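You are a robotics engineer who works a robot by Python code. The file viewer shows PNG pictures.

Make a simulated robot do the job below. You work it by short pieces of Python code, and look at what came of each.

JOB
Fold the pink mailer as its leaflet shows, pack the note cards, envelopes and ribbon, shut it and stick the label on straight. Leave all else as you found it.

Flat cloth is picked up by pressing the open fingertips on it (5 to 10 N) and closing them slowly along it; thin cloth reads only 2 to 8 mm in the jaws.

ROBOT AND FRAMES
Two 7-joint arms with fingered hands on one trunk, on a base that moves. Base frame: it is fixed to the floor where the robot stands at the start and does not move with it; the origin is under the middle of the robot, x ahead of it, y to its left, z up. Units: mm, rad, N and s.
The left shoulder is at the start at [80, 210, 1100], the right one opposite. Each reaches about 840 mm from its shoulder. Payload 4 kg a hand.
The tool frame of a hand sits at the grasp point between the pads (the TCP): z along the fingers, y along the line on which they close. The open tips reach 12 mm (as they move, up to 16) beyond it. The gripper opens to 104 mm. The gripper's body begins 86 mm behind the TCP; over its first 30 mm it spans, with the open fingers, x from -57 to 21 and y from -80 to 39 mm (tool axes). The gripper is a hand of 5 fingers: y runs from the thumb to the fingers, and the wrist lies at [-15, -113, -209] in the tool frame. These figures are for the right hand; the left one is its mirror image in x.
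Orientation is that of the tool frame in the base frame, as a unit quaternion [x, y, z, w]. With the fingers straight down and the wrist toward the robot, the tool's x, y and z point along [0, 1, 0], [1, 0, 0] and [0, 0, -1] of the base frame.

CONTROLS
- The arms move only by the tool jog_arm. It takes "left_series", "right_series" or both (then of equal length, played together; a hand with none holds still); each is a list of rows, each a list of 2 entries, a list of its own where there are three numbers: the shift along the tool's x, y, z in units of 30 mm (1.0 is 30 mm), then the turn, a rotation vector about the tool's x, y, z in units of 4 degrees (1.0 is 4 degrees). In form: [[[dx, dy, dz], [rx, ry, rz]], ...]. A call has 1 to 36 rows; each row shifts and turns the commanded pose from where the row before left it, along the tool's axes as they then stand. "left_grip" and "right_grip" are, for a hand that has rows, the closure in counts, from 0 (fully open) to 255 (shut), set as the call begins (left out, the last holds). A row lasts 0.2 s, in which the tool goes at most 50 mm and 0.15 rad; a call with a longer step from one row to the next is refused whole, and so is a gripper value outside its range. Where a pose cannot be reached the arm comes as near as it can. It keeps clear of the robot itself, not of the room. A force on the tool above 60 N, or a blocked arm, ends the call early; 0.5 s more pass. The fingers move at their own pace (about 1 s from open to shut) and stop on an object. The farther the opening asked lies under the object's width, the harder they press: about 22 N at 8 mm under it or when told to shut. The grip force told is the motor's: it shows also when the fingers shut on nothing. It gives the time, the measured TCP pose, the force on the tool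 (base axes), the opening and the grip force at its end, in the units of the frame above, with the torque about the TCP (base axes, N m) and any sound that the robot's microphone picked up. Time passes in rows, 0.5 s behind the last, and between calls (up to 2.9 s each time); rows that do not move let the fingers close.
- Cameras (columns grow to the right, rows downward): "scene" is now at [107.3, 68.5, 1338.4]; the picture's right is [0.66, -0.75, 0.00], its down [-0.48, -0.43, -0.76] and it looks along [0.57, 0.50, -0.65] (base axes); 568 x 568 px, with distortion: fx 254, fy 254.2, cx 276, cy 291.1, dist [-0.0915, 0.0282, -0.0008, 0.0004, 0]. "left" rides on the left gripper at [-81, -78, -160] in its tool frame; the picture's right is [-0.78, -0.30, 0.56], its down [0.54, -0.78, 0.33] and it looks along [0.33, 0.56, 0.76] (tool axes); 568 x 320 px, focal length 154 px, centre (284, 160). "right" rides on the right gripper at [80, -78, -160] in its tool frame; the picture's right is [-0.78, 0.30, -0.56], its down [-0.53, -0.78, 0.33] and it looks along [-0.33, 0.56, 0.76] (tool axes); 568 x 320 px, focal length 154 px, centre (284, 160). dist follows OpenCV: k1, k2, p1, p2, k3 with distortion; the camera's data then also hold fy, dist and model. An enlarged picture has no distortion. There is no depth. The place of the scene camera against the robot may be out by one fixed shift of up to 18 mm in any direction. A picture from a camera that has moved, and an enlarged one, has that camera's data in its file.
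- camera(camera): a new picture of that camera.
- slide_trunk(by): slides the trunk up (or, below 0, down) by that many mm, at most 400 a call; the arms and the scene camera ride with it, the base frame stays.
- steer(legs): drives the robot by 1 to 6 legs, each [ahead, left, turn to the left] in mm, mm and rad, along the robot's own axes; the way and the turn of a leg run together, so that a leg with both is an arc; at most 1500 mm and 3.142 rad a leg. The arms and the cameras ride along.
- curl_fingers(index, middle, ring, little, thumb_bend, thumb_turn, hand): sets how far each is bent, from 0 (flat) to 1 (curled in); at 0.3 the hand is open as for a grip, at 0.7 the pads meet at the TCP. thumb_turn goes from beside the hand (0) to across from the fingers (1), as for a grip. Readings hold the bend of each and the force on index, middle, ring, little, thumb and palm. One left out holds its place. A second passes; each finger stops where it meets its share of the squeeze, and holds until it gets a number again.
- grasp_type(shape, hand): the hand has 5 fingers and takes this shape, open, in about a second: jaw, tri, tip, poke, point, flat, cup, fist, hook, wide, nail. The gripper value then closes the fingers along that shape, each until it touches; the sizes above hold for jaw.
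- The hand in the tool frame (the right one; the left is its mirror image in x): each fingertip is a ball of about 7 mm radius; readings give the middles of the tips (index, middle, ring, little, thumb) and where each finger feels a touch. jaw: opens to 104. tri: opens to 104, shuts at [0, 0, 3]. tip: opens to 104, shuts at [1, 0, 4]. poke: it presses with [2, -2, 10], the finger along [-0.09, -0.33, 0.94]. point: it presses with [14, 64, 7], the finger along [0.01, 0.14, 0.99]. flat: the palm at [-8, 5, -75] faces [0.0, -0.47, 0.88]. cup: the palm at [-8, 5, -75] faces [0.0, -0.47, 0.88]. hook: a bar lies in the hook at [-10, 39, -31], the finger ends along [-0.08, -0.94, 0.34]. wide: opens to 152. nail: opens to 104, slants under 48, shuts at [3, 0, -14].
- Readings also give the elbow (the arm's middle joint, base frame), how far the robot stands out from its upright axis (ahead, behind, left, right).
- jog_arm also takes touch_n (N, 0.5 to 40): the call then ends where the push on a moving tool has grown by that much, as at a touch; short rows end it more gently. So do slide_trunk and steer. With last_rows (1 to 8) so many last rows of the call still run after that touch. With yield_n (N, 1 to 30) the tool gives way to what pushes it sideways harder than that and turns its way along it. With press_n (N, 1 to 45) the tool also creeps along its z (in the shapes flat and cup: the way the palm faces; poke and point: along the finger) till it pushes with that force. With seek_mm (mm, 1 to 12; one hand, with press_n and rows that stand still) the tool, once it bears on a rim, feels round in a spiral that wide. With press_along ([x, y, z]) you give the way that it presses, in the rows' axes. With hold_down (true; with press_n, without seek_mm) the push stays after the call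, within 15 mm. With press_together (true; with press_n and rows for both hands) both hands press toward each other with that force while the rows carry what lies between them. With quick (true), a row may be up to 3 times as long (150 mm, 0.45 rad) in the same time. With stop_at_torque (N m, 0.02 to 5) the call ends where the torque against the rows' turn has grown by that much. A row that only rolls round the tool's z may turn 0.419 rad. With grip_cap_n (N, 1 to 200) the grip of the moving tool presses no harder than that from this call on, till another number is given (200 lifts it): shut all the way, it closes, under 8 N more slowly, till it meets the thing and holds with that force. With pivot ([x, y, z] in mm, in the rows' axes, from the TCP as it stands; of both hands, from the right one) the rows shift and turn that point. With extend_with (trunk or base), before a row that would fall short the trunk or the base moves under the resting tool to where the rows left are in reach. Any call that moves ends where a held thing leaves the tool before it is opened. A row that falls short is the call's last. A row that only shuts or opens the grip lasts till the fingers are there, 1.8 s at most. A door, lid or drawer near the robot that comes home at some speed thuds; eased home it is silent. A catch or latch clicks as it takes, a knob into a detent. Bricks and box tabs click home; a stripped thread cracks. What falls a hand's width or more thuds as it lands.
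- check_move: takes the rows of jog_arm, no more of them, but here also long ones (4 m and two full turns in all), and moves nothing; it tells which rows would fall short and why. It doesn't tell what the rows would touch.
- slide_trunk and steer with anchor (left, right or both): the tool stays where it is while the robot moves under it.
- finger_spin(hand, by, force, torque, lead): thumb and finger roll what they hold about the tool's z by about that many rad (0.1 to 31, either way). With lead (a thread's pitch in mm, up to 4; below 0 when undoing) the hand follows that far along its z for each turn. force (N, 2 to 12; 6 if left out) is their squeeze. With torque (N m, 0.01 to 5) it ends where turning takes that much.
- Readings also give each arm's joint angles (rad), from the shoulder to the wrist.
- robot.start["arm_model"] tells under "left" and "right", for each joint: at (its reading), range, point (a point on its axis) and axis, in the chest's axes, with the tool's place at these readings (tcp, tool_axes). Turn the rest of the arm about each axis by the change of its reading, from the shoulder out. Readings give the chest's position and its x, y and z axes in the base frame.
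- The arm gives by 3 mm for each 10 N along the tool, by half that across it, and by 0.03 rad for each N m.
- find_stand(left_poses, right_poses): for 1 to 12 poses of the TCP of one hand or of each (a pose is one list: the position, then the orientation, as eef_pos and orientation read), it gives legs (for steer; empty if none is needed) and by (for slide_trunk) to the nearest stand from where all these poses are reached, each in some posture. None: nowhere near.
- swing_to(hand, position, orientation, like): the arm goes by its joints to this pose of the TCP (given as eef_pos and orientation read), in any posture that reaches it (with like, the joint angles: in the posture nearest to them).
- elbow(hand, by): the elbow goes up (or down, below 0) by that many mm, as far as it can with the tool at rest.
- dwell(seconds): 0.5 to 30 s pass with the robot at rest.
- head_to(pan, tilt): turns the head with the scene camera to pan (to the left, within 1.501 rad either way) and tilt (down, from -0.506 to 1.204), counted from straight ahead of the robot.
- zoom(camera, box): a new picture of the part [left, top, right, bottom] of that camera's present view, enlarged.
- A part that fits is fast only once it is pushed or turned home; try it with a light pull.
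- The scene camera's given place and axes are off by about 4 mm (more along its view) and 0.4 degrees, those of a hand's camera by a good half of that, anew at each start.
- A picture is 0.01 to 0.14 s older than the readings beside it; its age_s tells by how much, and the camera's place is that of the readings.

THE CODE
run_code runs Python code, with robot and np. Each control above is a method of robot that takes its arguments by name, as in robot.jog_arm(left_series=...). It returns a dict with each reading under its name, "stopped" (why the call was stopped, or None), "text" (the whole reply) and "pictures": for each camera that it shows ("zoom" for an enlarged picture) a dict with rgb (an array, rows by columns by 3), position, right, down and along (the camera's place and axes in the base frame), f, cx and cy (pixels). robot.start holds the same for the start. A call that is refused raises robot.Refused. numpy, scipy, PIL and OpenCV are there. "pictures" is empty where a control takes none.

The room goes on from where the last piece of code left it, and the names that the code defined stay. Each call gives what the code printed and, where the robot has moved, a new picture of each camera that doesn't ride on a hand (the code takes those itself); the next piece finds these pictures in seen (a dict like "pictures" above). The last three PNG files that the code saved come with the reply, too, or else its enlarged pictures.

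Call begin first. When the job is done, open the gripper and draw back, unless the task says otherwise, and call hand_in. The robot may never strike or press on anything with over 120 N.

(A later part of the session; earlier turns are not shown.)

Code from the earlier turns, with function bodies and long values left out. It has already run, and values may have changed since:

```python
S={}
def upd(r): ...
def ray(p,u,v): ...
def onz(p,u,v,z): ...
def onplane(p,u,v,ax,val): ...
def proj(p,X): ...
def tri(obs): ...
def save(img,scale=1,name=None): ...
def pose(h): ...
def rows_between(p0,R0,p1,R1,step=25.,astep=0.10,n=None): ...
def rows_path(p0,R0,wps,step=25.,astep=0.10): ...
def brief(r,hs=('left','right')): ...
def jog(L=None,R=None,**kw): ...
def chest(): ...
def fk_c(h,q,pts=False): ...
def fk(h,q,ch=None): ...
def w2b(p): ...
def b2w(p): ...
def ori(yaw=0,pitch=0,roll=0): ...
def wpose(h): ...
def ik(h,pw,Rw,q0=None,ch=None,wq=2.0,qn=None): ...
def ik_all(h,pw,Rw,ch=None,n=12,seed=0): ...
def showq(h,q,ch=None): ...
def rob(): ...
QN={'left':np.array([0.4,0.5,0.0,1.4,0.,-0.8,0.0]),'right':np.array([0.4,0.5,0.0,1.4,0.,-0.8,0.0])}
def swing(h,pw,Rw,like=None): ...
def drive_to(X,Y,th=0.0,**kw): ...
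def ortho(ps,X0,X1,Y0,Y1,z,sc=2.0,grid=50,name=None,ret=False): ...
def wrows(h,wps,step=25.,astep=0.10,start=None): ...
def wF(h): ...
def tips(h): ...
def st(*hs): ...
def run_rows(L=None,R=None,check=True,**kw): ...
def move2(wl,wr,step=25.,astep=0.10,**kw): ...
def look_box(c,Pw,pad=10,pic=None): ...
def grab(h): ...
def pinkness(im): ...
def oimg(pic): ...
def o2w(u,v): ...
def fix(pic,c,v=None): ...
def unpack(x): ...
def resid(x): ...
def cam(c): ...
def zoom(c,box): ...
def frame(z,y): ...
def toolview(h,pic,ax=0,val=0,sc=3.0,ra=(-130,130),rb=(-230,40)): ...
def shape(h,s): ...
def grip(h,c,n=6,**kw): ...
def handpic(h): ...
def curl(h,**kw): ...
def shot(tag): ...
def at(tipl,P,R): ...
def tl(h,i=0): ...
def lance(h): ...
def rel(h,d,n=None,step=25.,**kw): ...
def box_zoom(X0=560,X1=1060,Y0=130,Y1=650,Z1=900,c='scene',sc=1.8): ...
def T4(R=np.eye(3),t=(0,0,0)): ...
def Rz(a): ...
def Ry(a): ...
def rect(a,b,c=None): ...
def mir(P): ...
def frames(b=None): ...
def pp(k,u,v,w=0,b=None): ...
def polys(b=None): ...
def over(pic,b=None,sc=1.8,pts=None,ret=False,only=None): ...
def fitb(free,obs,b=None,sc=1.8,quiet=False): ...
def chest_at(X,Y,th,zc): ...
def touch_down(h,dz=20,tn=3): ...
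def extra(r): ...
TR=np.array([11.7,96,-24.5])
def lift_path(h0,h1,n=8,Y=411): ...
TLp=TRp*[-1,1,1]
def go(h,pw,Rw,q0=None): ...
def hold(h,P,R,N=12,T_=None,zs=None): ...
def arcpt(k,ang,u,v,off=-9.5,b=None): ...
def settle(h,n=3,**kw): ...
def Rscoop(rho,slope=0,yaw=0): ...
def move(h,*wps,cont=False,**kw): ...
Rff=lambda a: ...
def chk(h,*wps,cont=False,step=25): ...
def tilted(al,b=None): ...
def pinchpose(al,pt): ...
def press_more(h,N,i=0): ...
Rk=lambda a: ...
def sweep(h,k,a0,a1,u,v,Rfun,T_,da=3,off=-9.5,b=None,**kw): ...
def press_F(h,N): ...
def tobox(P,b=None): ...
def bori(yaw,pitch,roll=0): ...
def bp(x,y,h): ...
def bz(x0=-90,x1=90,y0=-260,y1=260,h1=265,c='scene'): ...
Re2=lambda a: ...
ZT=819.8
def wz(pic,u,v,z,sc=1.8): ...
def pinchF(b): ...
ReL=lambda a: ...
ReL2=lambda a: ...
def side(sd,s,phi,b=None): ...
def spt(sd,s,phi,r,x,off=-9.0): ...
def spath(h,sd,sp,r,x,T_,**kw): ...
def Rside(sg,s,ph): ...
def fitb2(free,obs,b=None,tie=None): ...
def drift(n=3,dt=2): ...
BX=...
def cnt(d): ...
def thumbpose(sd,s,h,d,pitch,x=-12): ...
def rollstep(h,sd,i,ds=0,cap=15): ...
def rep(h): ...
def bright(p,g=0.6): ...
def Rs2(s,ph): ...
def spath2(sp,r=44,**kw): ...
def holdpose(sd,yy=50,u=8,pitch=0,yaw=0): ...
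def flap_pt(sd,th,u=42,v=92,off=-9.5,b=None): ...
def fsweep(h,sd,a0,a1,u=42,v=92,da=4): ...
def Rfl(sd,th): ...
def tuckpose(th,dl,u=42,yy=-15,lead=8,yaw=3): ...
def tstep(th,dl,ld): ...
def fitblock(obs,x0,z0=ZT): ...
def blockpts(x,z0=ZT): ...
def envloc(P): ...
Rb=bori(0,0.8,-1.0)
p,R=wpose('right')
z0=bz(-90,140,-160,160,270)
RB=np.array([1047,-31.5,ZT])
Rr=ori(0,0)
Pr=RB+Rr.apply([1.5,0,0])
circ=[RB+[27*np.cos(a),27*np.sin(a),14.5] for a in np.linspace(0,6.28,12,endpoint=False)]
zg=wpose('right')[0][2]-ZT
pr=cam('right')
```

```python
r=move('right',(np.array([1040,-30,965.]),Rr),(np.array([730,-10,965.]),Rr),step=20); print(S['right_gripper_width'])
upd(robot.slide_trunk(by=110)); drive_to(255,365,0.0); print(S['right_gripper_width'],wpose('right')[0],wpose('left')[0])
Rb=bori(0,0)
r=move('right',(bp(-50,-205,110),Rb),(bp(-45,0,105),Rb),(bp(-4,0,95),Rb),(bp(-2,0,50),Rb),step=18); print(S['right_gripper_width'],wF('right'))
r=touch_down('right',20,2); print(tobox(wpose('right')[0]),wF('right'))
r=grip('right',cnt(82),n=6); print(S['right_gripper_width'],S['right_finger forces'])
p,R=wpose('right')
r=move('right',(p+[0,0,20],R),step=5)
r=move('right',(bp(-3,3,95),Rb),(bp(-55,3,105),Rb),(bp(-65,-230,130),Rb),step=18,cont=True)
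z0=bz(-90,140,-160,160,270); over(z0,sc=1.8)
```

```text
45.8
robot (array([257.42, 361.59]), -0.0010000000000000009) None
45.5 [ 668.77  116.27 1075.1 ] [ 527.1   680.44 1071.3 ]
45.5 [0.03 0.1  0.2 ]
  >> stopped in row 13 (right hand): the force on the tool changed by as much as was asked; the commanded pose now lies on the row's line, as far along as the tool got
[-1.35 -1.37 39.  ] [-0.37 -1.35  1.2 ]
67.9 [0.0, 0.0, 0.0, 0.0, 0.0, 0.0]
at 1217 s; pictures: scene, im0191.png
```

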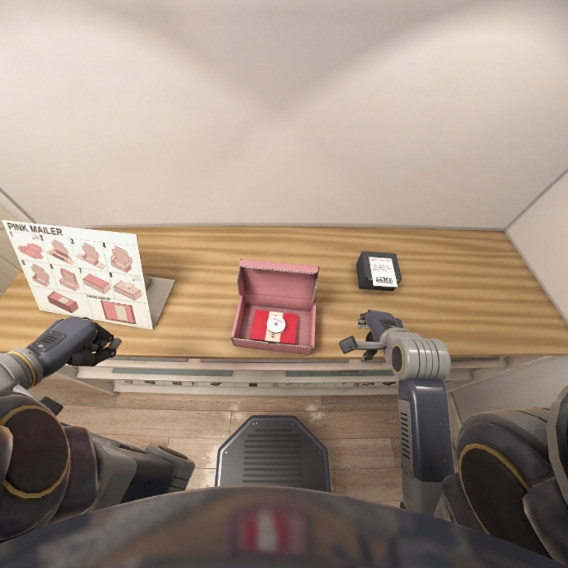

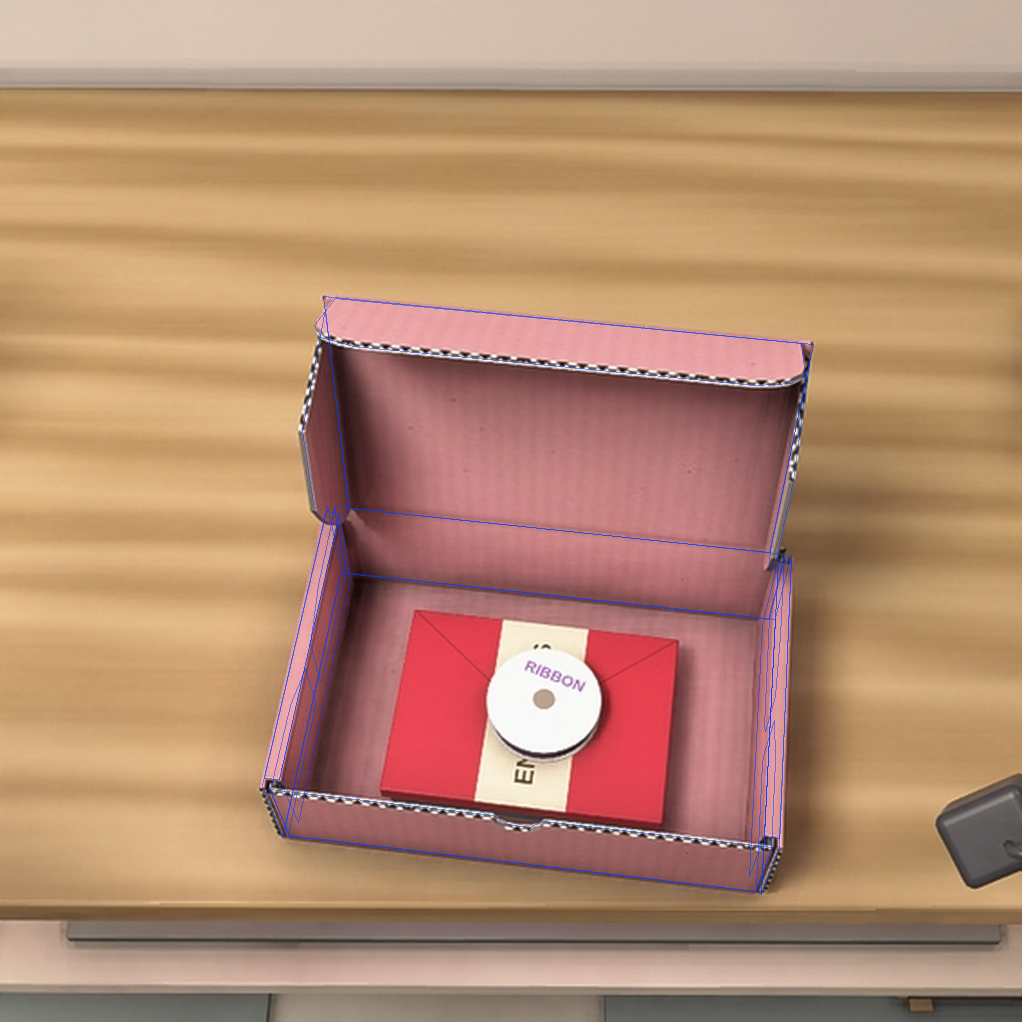

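```python
drive_to(225,345,0.0); upd(robot.slide_trunk(by=1375-chest()[0][2]))
lance('right'); shape('left','poke')
z0=bz(-90,140,-160,160,270); over(z0,sc=1.8)
def lidpt(dl,v=120,yy=0,off=-9.0):
    b=dict(BX); b['lid']=dl; return pp('lid',v,yy,off,b)
Rlp=bori(-45,5)
q=np.array(QN['left'])
for dl,v in [(-7,125),(20,122),(45,118),(80,112)]:
    p,R=at(TLp,lidpt(dl,v),Rlp); q,e,er=ik('left',p,R,q); print(dl,tobox(lidpt(dl,v)).round(),e.round(1),end=' '); showq('left',q.round(2))
p,R=at(TLp,bp(84,0,45),bori(-80,15)); q,e,er=ik('left',p,R,q); showq('left',q.round(2))
q=np.array([0.6,-0.1,0.2,1.2,1.2,-1.3,-1.9])
for P,R in [(bp(-84,0,25),bori(45,22)),(bp(-45,0,170),bori(45,15)),(bp(-72,0,76),bori(45,22))]:
    p,R=at(TR,P,R); q,e,er=ik('right',p,R,q); showq('right',q.round(2))
st()
```

```text
robot (array([223.58, 344.  ]), -0.0030000000000000027) None
-7 [100.   0. 186.] 0.0 left [-0.04  0.59 -0.31  1.27  0.57 -1.21 -0.59] elbow [ 453.  553. 1114.] wrist [ 719.  453. 1211.]
20 [ 43.   0. 182.] 0.0 left [-0.01  0.4  -0.32  1.52  0.52 -1.27 -0.56] elbow [ 401.  558. 1090.] wrist [ 661.  461. 1206.]
45 [ -2.   0. 155.] 0.0 left [ 0.01  0.23 -0.33  1.63  0.48 -1.23 -0.59] elbow [ 351.  559. 1078.] wrist [ 619.  466. 1179.]
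80 [-35.   0.  94.] 0.0 left [ 0.02  0.06 -0.32  1.59  0.48 -1.06 -0.71] elbow [ 300.  558. 1073.] wrist [ 585.  470. 1116.]
left [-0.09  0.79 -0.02  0.35  1.01 -1.2  -1.83] elbow [ 500.  535. 1149.] wrist [ 779.  508. 1042.]
right [ 0.69 -0.49 -0.39  1.32  1.28 -0.7  -2.03] elbow [ 176.  226. 1117.] wrist [414. 177. 940.]
right [ 0.94 -0.64 -0.68  1.94  0.49 -1.01 -1.29] elbow [ 179.  279. 1142.] wrist [ 463.  182. 1117.]
right [ 0.96 -0.62 -0.46  1.54  0.99 -0.88 -1.91] elbow [ 187.  281. 1140.] wrist [425. 174. 992.]
 left: p=[ 494.1  661.4 1113.5] z=[ 0.17 -0.05 -0.98] y=[ 0.95 -0.26  0.17] F=[ 0.3 -0.7  0.7] w=0.2 q=[ 0.51 -0.05  0.73  2.39  0.98 -2.01 -0.9 ] ff=[0.1, 0.1, 0.1, 0.0, 0.0, 0.1]
 right: p=[563.6 113.6 994.8] z=[-0.  0. -1.] y=[ 0.99 -0.13 -0.  ] F=[ 0.2 -0.9 -0.5] w=39.1 q=[-0.06 -0.42  0.15  2.25  0.02 -1.19  0.07] ff=[0.1, 0.0, 0.0, 0.0, 0.1, 0.0]
at 1226 s; pictures: scene, im0192.png
```

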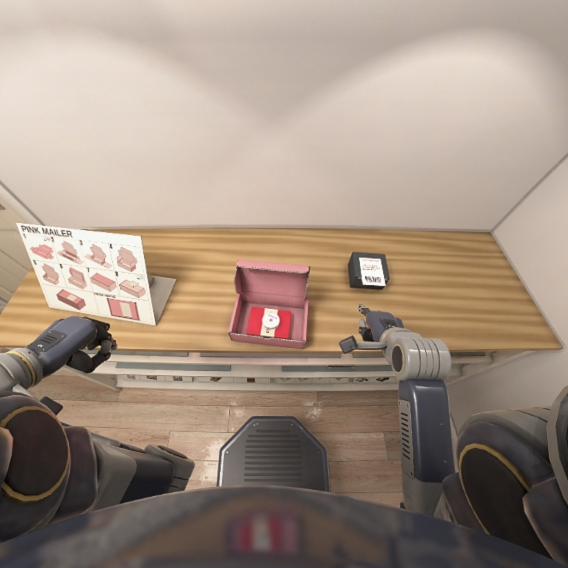

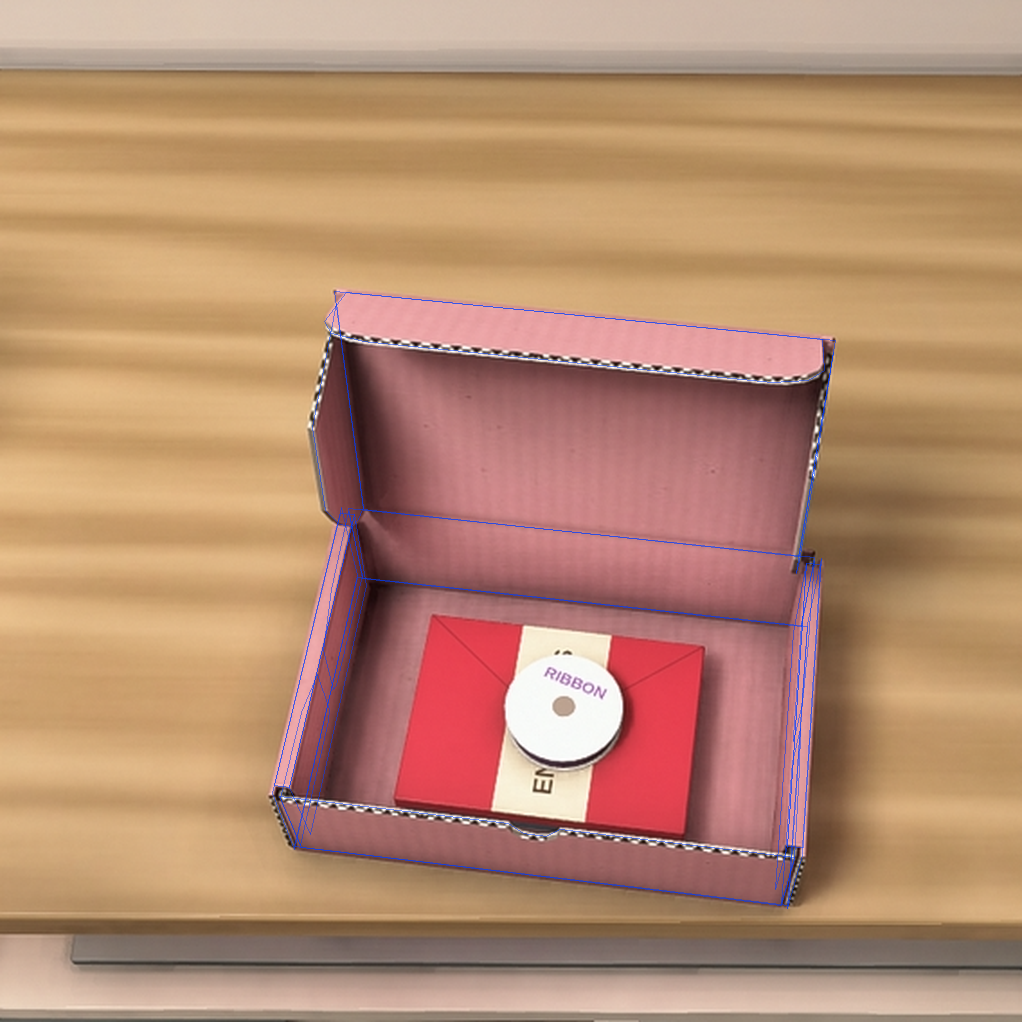

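```python
shape('right','jaw'); grip('right',cnt(75),n=4)
P0=lidpt(-7,126,0,-20)
r=go('left',*at(TLp,np.array([640,520,1130.]),Rlp))
r=move('left',at(TLp,P0+[-60,40,100],Rlp),at(TLp,P0+[0,0,90],Rlp),at(TLp,P0,Rlp),step=18); print(tobox(tips('left')[0]),wF('left'))
def lsweep(seq,**kw):
    r=move('left',*[at(TLp,lidpt(dl,v),Rlp) for dl,v in seq],step=7,cont=True,**kw); print(seq[-1],tobox(tips('left')[0]).round(1),S['left_finger forces'],wF('left').round(1)); return r
lsweep([(-7,126),(0,124),(7,122),(14,120),(21,118)])
b=dict(BX); b['lid']=21; z0=bz(-110,110,-160,160,250); over(z0,b,sc=1.8)
lsweep([(27,116),(33,114),(39,112),(45,110)])
b=dict(BX); b['lid']=45; z0=bz(-110,110,-160,160,250); over(z0,b,sc=1.8)
```

```text
left [ 0.45  0.42 -0.18  2.02  0.81 -1.95 -0.69] elbow [ 394.  601. 1092.] wrist [ 571.  636. 1332.]
[111.11  -0.75 187.08] [-0.98 -0.56 -0.2 ]
(21, 118) [ 40.2   1.1 181.3] [1.5, 0.1, 0.0, 0.1, 1.5, 0.0] [ 1.6 -0.9  3.2]
(45, 110) [ -0.5   1.9 153.2] [0.0, 0.1, 0.0, 0.0, 0.7, 0.0] [1.1 0.3 0.5]
at 1241 s; pictures: scene, im0193.png, im0194.png
```

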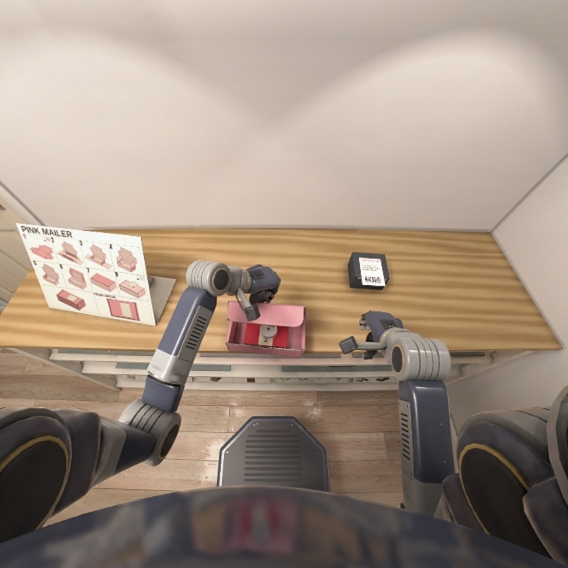

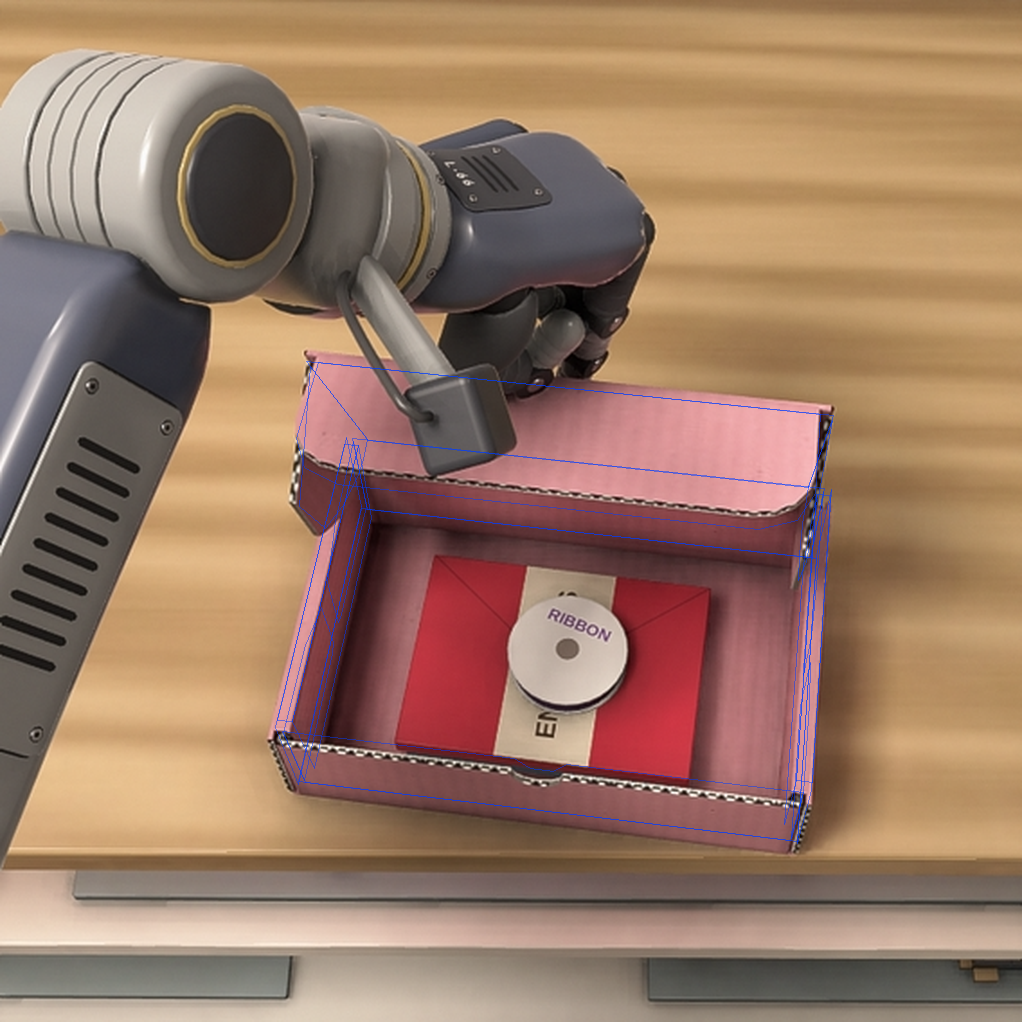

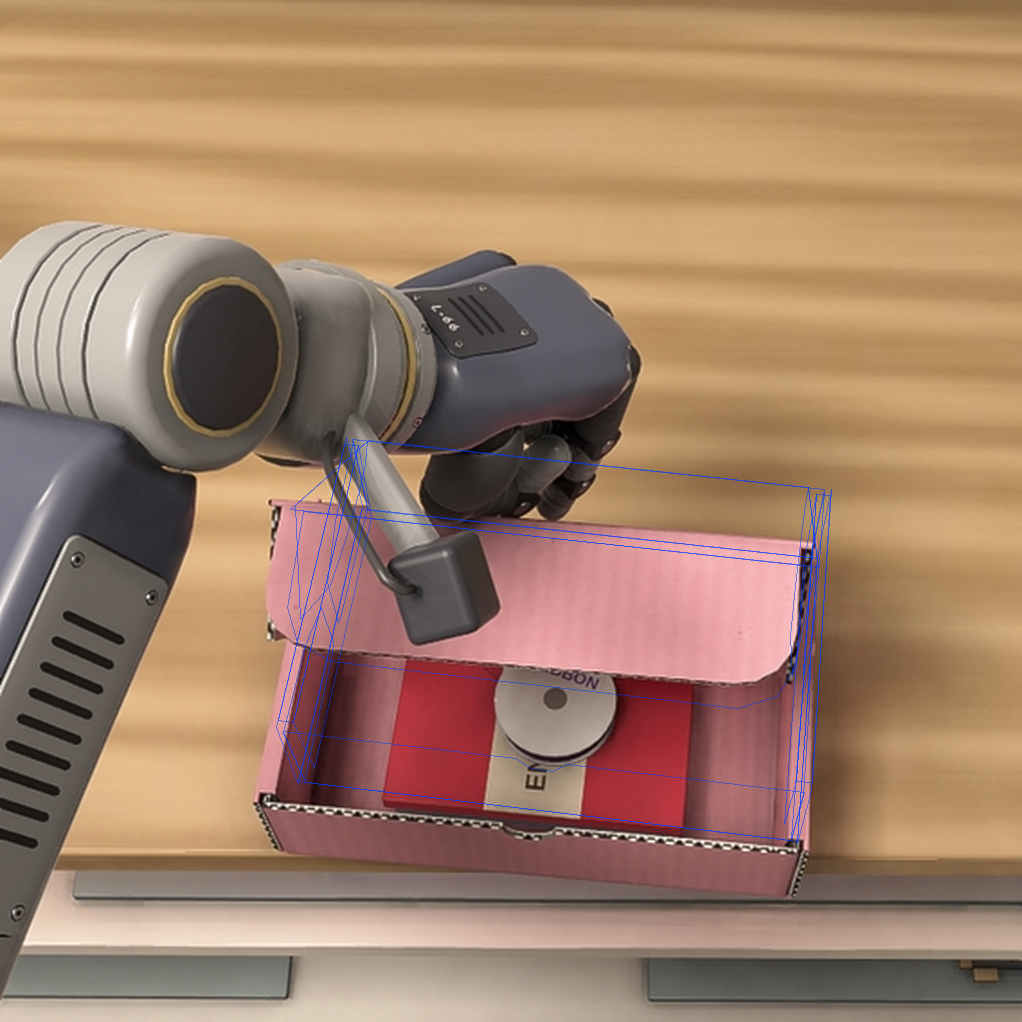

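```python
b=fitb2(['x','y','yaw','lid','tuck'],[(z0,1.8,'front',63,110.5,798,853),(z0,1.8,'front',63,-110.5,265,803),(z0,1.8,'front',0,-110.5,282,851),(z0,1.8,'front',0,110.5,790,896),(z0,1.8,'lid',140,-103,812,544),(z0,1.8,'lid',140,103,269,501),(z0,1.8,'tuck',57,78,322,650),(z0,1.8,'tuck',57,-78,745,683)],b=b)
BX.update(b)
print([tobox(t).round() for t in tips('left')], tobox(pp('lid',140,0,0)))
Fm=frames(); print('tip in lid frame',(np.linalg.inv(Fm['lid'])@np.r_[tips('left')[0],1]).round(1))
zr=look_box('right',[bp(x,y,h) for x in(-100,80) for y in(-110,110) for h in(0,200)],3); over(zr,sc=1.8)
zl=look_box('left',[bp(x,y,h) for x in(-100,80) for y in(-110,110) for h in(0,200)],3); over(zl,sc=1.8)
```

```text
{'x': 659.7, 'y': 356.7, 'yaw': -5.0, 'lid': 31.8, 'tuck': 71.4} res [2.  1.9 7.1 3.5 4.1 3.  6.6 5. ]
[array([ 29.,  -2., 153.]), array([ 35.,  10., 200.]), array([ 45.,  23., 208.]), array([ 52.,  33., 214.]), array([ 26.,  -2., 194.])] [  2.17   0.   183.91]
tip in lid frame [100.1  -1.7  -7.1   1. ]
at 1241 s; pictures: im0195.png, im0196.png
```

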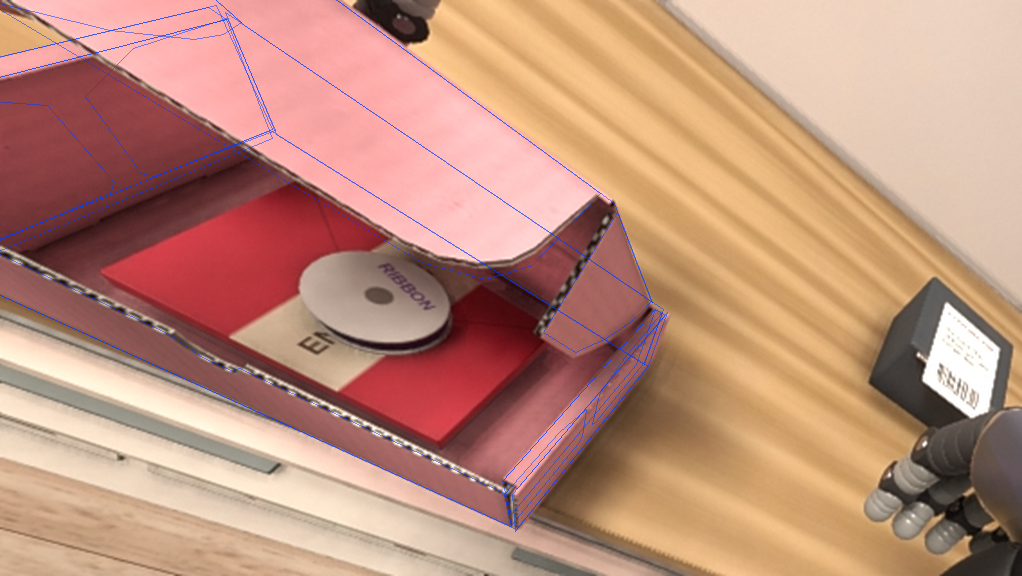

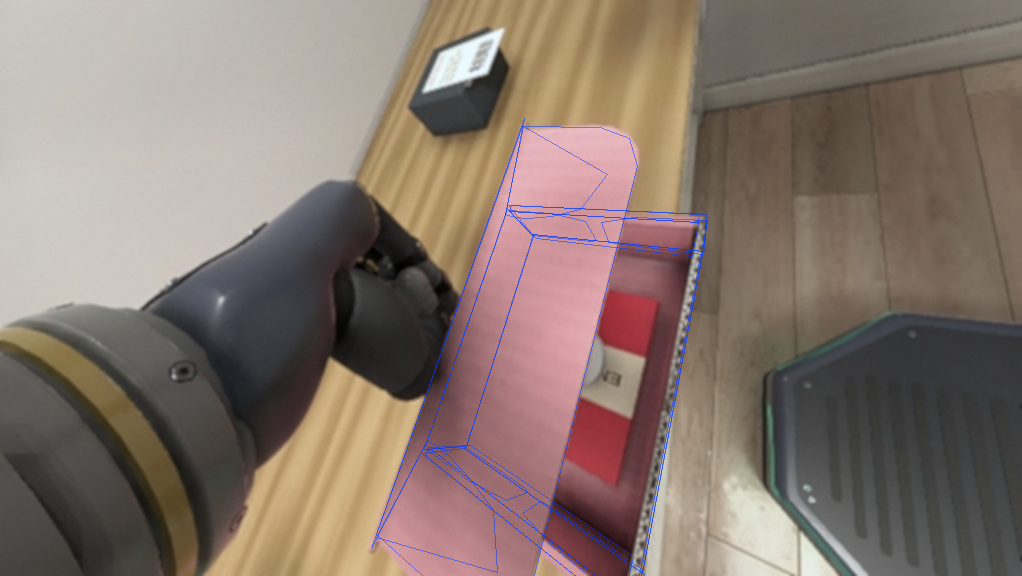

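```python
BX['tuck']=66
Rlp=bori(-50,-8)
P=tips('left')[0]
r=move('left',at(TLp,P,Rlp),step=5,astep=0.05); print(S['left_finger forces'])
lsweep([(35,99),(39,97),(43,96),(47,95)])
b=dict(BX); b['lid']=47; z0=bz(-110,110,-160,160,250); over(z0,b,sc=1.8)
zr=look_box('right',[bp(x,y,h) for x in(-100,80) for y in(-110,110) for h in(0,200)],3); over(zr,b,sc=1.8)
```

```text
[0.2, 0.0, 0.0, 0.1, 0.2, 0.0]
(47, 95) [  9.8   1.3 137.3] [2.5, 0.0, 0.1, 0.0, 0.0, 0.0] [ 1.  -1.1  2. ]
at 1243 s; pictures: scene, im0197.png, im0198.png
```

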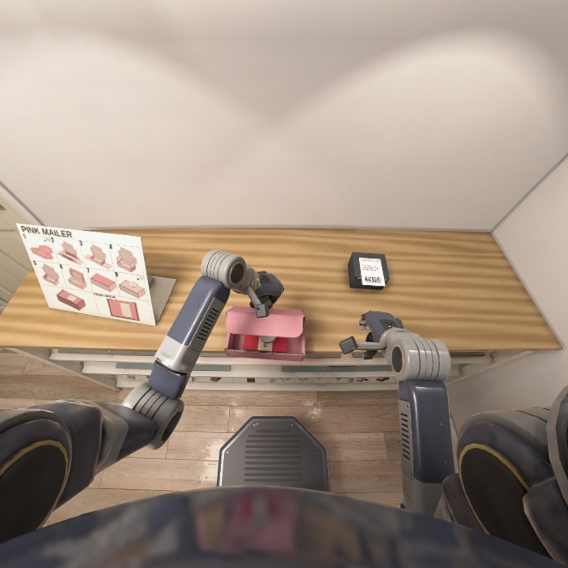

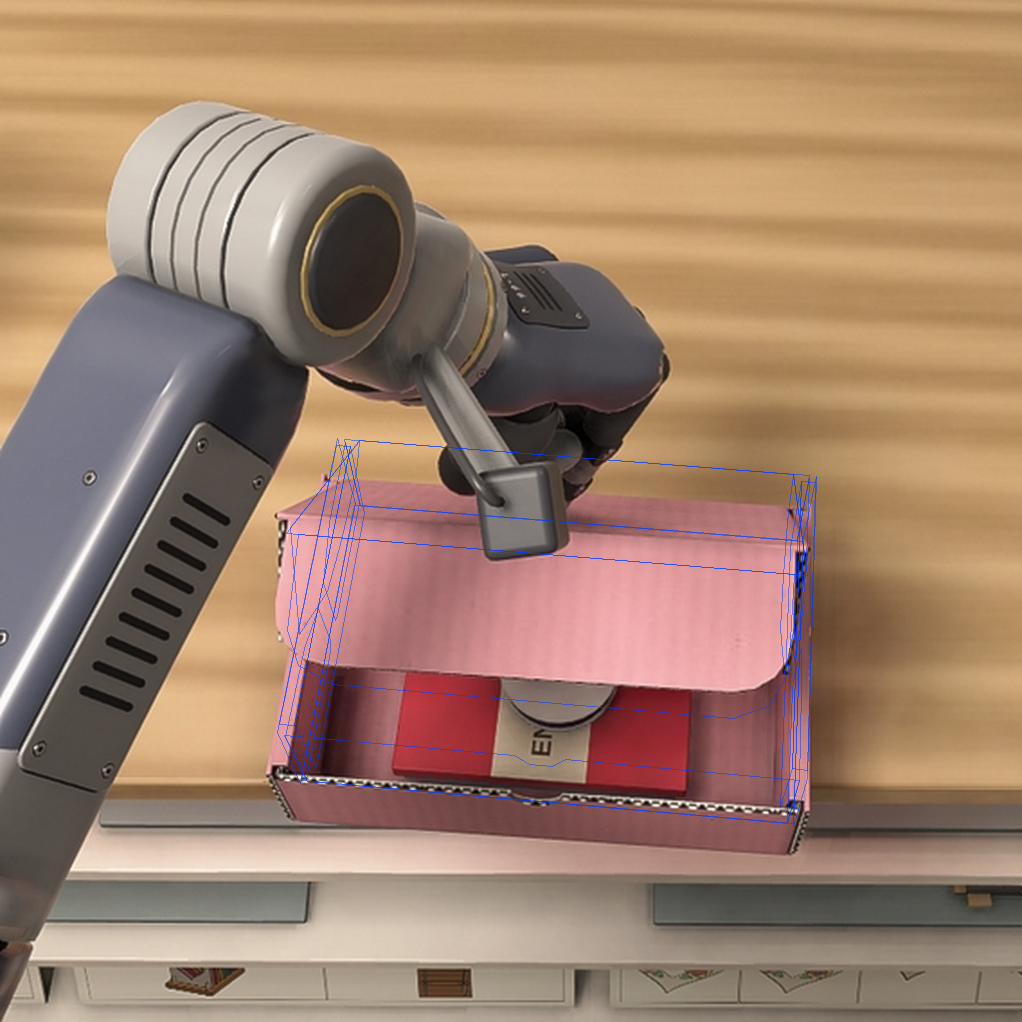

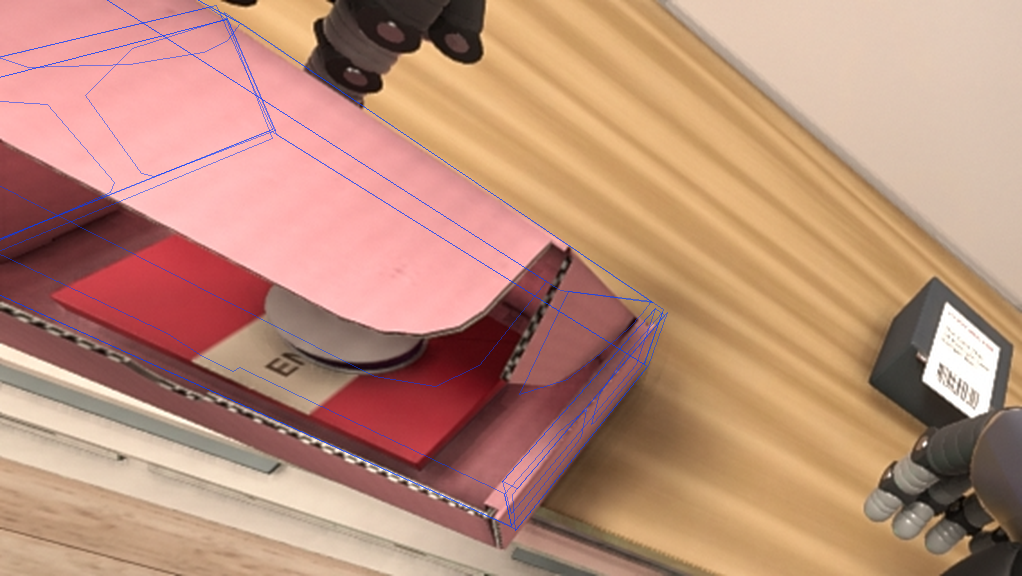

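```python
b=fitb2(['x','y','yaw','lid'],[(z0,1.8,'front',63,110.5,796,812),(z0,1.8,'front',63,-110.5,278,775),(z0,1.8,'front',0,-110.5,294,820),(z0,1.8,'front',0,110.5,790,854),(z0,1.8,'lid',140,-103,807,546),(z0,1.8,'lid',140,103,278,515)],b=b)
BX.update(b)
lsweep([(30,88),(22,92),(14,98),(6,104),(-3,110),(-12,116)])
p,R=wpose('left'); r=move('left',(p+[15,0,100],R),step=15); r=move('left',(p+[-40,180,100],bori(-50,10)),step=25,cont=True)
drive_to(150,345,0.0); upd(robot.slide_trunk(by=1350-chest()[0][2]))
b=dict(BX); b['lid']=8; z0=bz(-110,110,-160,160,250); over(z0,b,sc=1.8); st()
```

```text
{'x': 643.9, 'y': 359.7, 'yaw': -3.9, 'lid': 37.2} res [2.3 2.2 5.6 4.5 1.2 2.1]
(-12, 116) [108.5   0.3 174.4] [0.0, 0.0, 0.0, 0.0, 0.1, 0.0] [ 0.1 -0.3  0. ]
robot (array([151.07, 347.25]), 0.007000000000000006) None
 left: p=[ 637.9  537.4 1074.6] z=[ 0.1  -0.14 -0.98] y=[ 0.59 -0.79  0.17] F=[ 0.  -0.6 -0.5] w=0.2 q=[ 0.41  0.46 -0.12  1.73  0.83 -1.75 -0.89] ff=[0.0, 0.1, 0.1, 0.0, 0.1, 0.0]
 right: p=[491.  115.7 971.3] z=[-0.  0. -1.] y=[ 0.99 -0.12 -0.  ] F=[0.4 0.1 0.2] w=60.7 q=[-0.06 -0.42  0.15  2.25  0.02 -1.18  0.07] ff=[0.0, 0.0, 0.0, 0.1, 0.0, 0.0]
at 1254 s; pictures: scene, im0199.png
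```

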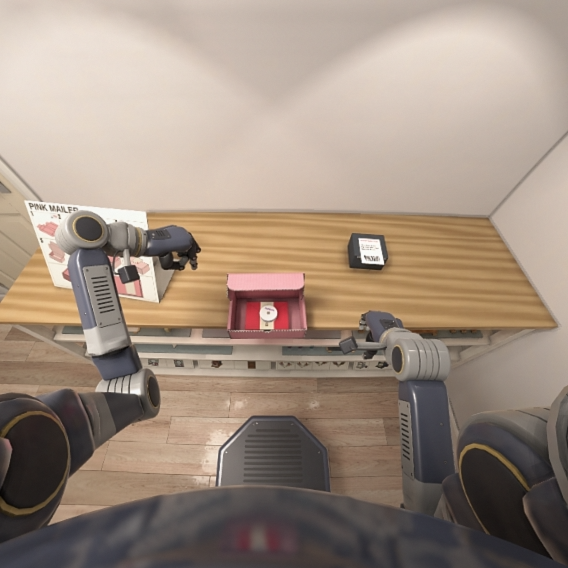

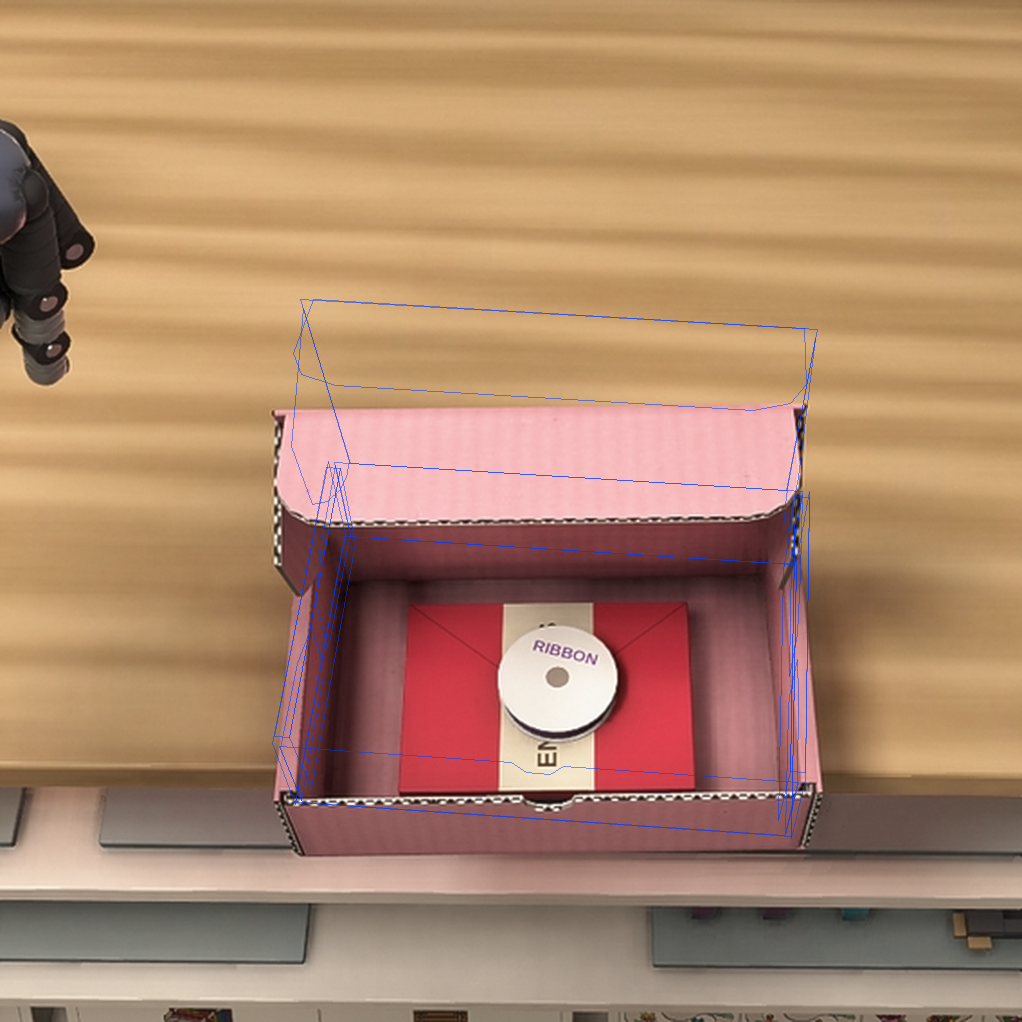

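```python
b=fitb2(['x','y','yaw','lid','tuck'],[(z0,1.8,'front',63,110.5,809,795),(z0,1.8,'front',63,-110.5,289,802),(z0,1.8,'front',0,-110.5,305,854),(z0,1.8,'front',0,110.5,800,847),(z0,1.8,'lid',140,-103,806,407),(z0,1.8,'lid',140,103,273,413),(z0,1.8,'tuck',57,78,330,523),(z0,1.8,'tuck',57,-78,750,518)],b=b)
BX.update(b)
lance('right')
Rs=ori(22,20)
q=np.array([0.3,-0.1,0.0,1.3,0.6,-0.6,-1.0])
for P in [bp(-110,0,90),bp(-100,0,25),bp(-25,0,25)]:
    p,R=at(TR,P,Rs); q,e,er=ik('right',p,R,q,wq=1); showq('right',q.round(2))
for yw,pt in [(28,10),(30,0)]:
  q=np.array([0.3,-0.1,0.0,1.3,0.6,-0.6,-1.0])
  for P in [bp(-110,0,90),bp(-100,0,25),bp(-25,0,25)]:
    p,R=at(TR,P,ori(yw,pt)); q,e,er=ik('right',p,R,q,wq=1); showq('right',q.round(2))
```

```text
{'x': 628.7, 'y': 361.0, 'yaw': 1.2, 'lid': 19.5, 'tuck': 63.8} res [3.3 3.3 2.8 2.2 0.8 1.2 4.3 2.3]
right [ 0.25 -0.74 -0.43  1.74  0.6  -0.15 -1.  ] elbow [  20.  177. 1140.] wrist [ 286.  237. 1013.]
right [ 0.07 -0.55 -0.39  1.47  0.67  0.04 -0.9 ] elbow [  59.  136. 1103.] wrist [297. 236. 950.]
right [ 0.35 -0.37 -0.55  1.38  0.59 -0.11 -0.86] elbow [ 111.  165. 1076.] wrist [374. 237. 950.]
right [ 0.42 -0.73 -0.48  1.89  0.28 -0.55 -0.84] elbow [  32.  210. 1138.] wrist [ 322.  224. 1058.]
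right [ 0.35 -0.59 -0.44  1.64  0.41 -0.39 -0.88] elbow [  57.  186. 1110.] wrist [332. 223. 994.]
right [ 0.52 -0.36 -0.63  1.52  0.29 -0.49 -0.69] elbow [ 120.  182. 1075.] wrist [407. 224. 994.]
right [ 0.42 -0.63 -0.59  1.98 -0.03 -0.86 -0.53] elbow [  53.  199. 1117.] wrist [ 351.  231. 1098.]
right [ 0.48 -0.57 -0.57  1.74  0.07 -0.69 -0.64] elbow [  70.  204. 1106.] wrist [ 360.  232. 1033.]
right [ 0.55 -0.27 -0.75  1.59  0.06 -0.79 -0.42] elbow [ 144.  170. 1064.] wrist [ 436.  232. 1031.]
at 1259 s; pictures: scene
```

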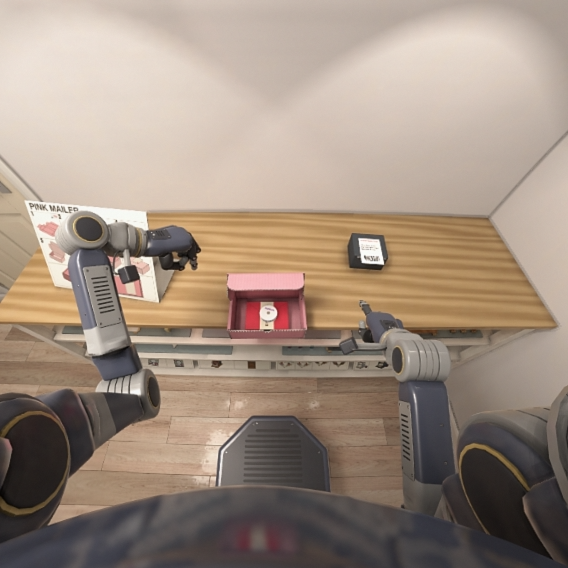

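```python
drive_to(60,370,0.0)
Rs=ori(20,18)
q0=np.array([0.2,-0.2,-0.3,1.5,0.5,-0.3,-0.8])
r=go('right',*at(TR,bp(-125,-40,90),Rs),q0=q0)
r=move('right',at(TR,bp(-100,0,24),Rs),step=15); print(tobox(tips('right')[0])); st('right')
r=move('right',at(TR,bp(-50,0,24),Rs),step=5,cont=True); print(tobox(tips('right')[0]),S['right_finger forces'])
b=dict(BX); b['x']+=31; z0=bz(-110,140,-160,160,250); over(z0,b,sc=1.8)
```

```text
robot (array([ 58.84, 373.92]), -0.007000000000000006) None
right [ 0.22 -0.49 -0.28  1.73  0.48 -0.39 -0.75] elbow [ -18.  186. 1095.] wrist [ 273.  206. 1023.]
[-97.85  -0.52  22.93]
 right: p=[455.4 319.  791.7] z=[ 0.29  0.1  -0.95] y=[0.89 0.32 0.31] F=[ 0.1 -0.1  0.5] w=47.4 q=[ 0.31 -0.34 -0.49  1.4   0.36 -0.17 -0.59] ff=[0.0, 0.0, 0.0, 0.0, 0.0, 0.0]
[-50.32  -1.64  22.09] [0.4, 0.1, 0.0, 0.0, 0.0, 0.0]
at 1266 s; pictures: scene, im0200.png
```

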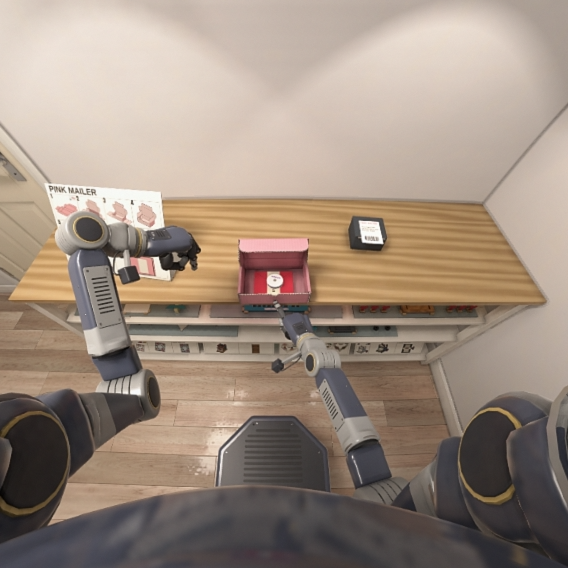

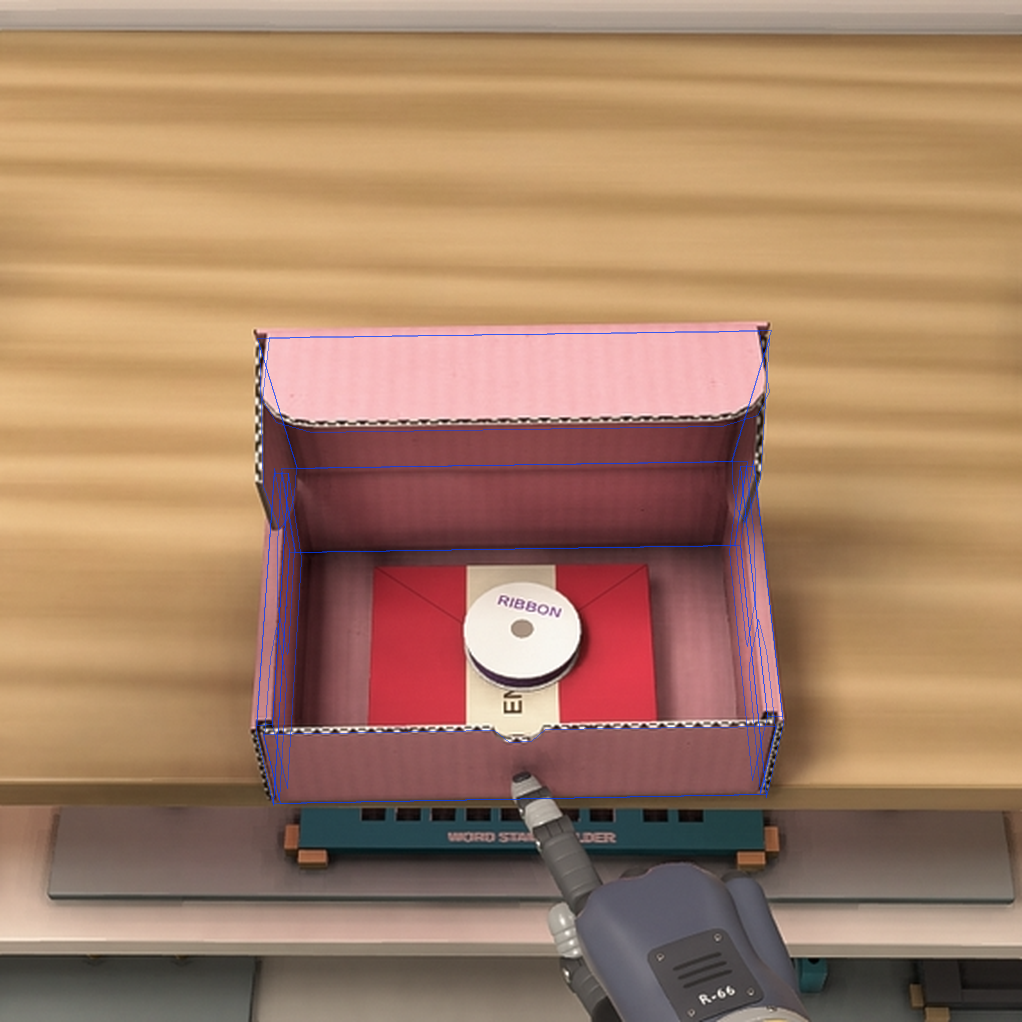

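```python
print(np.array(tips('right')).round())
r=move('right',at(TR,bp(-25,0,24),Rs),step=5,cont=True); print(tobox(tips('right')[0]),S['right_finger forces'],wF('right'))
BX['x']+=55; BX['y']+=2
pS=wpose('right')
z0=bz(-110,140,-160,160,250); over(z0,sc=1.8)
print(np.array(tips('right')).round())
```

```text
[[578. 358. 845.]
 [486. 301. 844.]
 [486. 286. 850.]
 [489. 274. 854.]
 [522. 341. 831.]]
[-23.45  -0.32  23.03] [0.6, 0.0, 0.0, 0.0, 0.0, 0.0] [-1.42  0.49 -0.5 ]
[[605. 360. 846.]
 [511. 301. 846.]
 [511. 286. 851.]
 [514. 274. 855.]
 [546. 341. 833.]]
at 1268 s; pictures: scene, im0201.png
```

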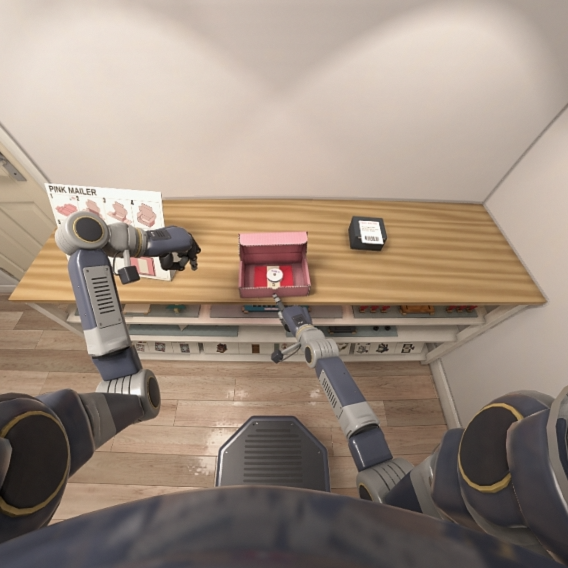

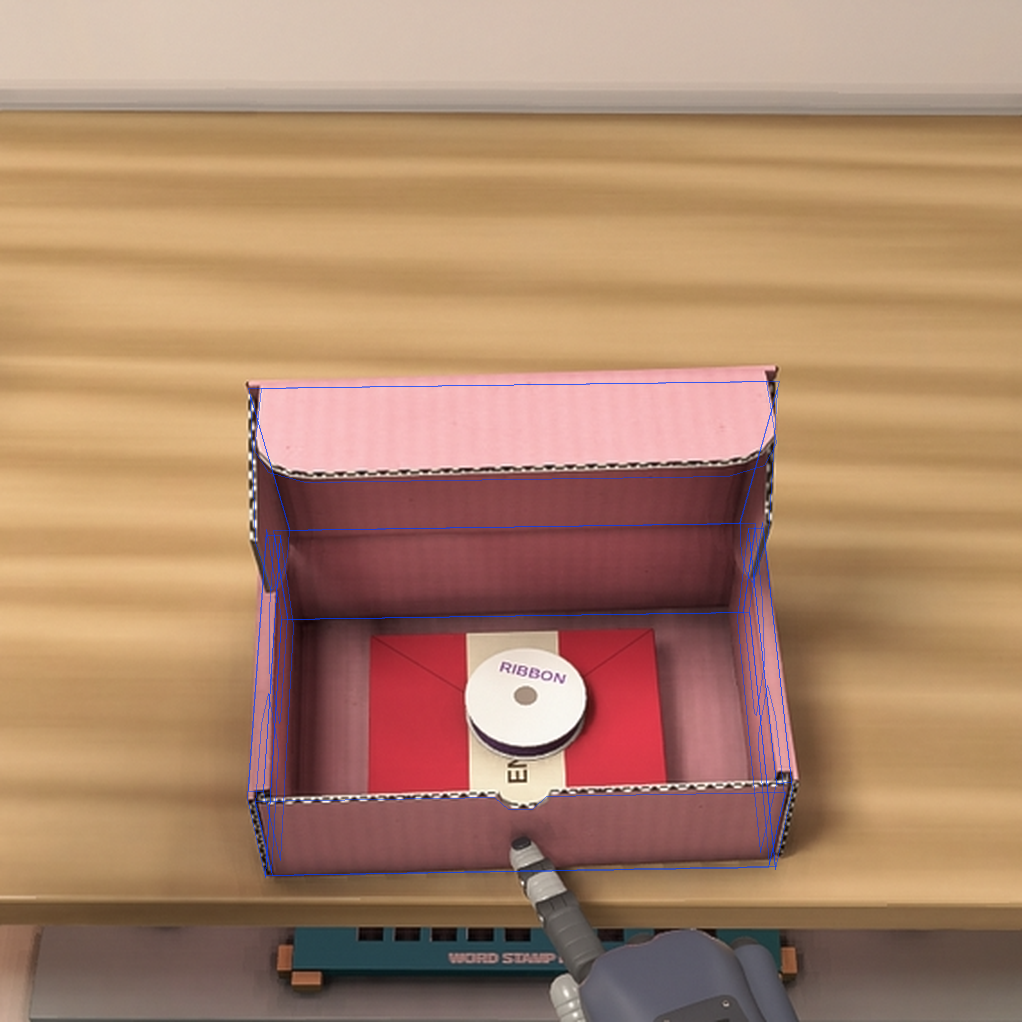

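```python
r=rel('right',[-15,0,0],n=3)
r=drive_to(140,372,0.0,anchor='right'); st()
z0=bz(-110,140,-160,160,250); over(z0,sc=1.8)
```

```text
robot (array([137.37, 364.99]), 0.0030000000000000027) None
 left: p=[ 625.8  560.7 1074.6] z=[ 0.1  -0.14 -0.98] y=[ 0.59 -0.79  0.17] F=[ 0.7 -0.8  0.1] w=0.2 q=[ 0.41  0.46 -0.12  1.73  0.83 -1.75 -0.89] ff=[0.1, 0.0, 0.0, 0.1, 0.0, 0.0]
 right: p=[515.1 319.9 795.9] z=[ 0.29  0.1  -0.95] y=[0.9  0.32 0.3 ] F=[-0.2  0.3 -0.4] w=48.2 q=[ 0.28 -0.41 -0.45  1.45  0.41 -0.16 -0.66] ff=[0.0, 0.0, 0.0, 0.1, 0.0, 0.0]
at 1272 s; pictures: scene, im0202.png
```

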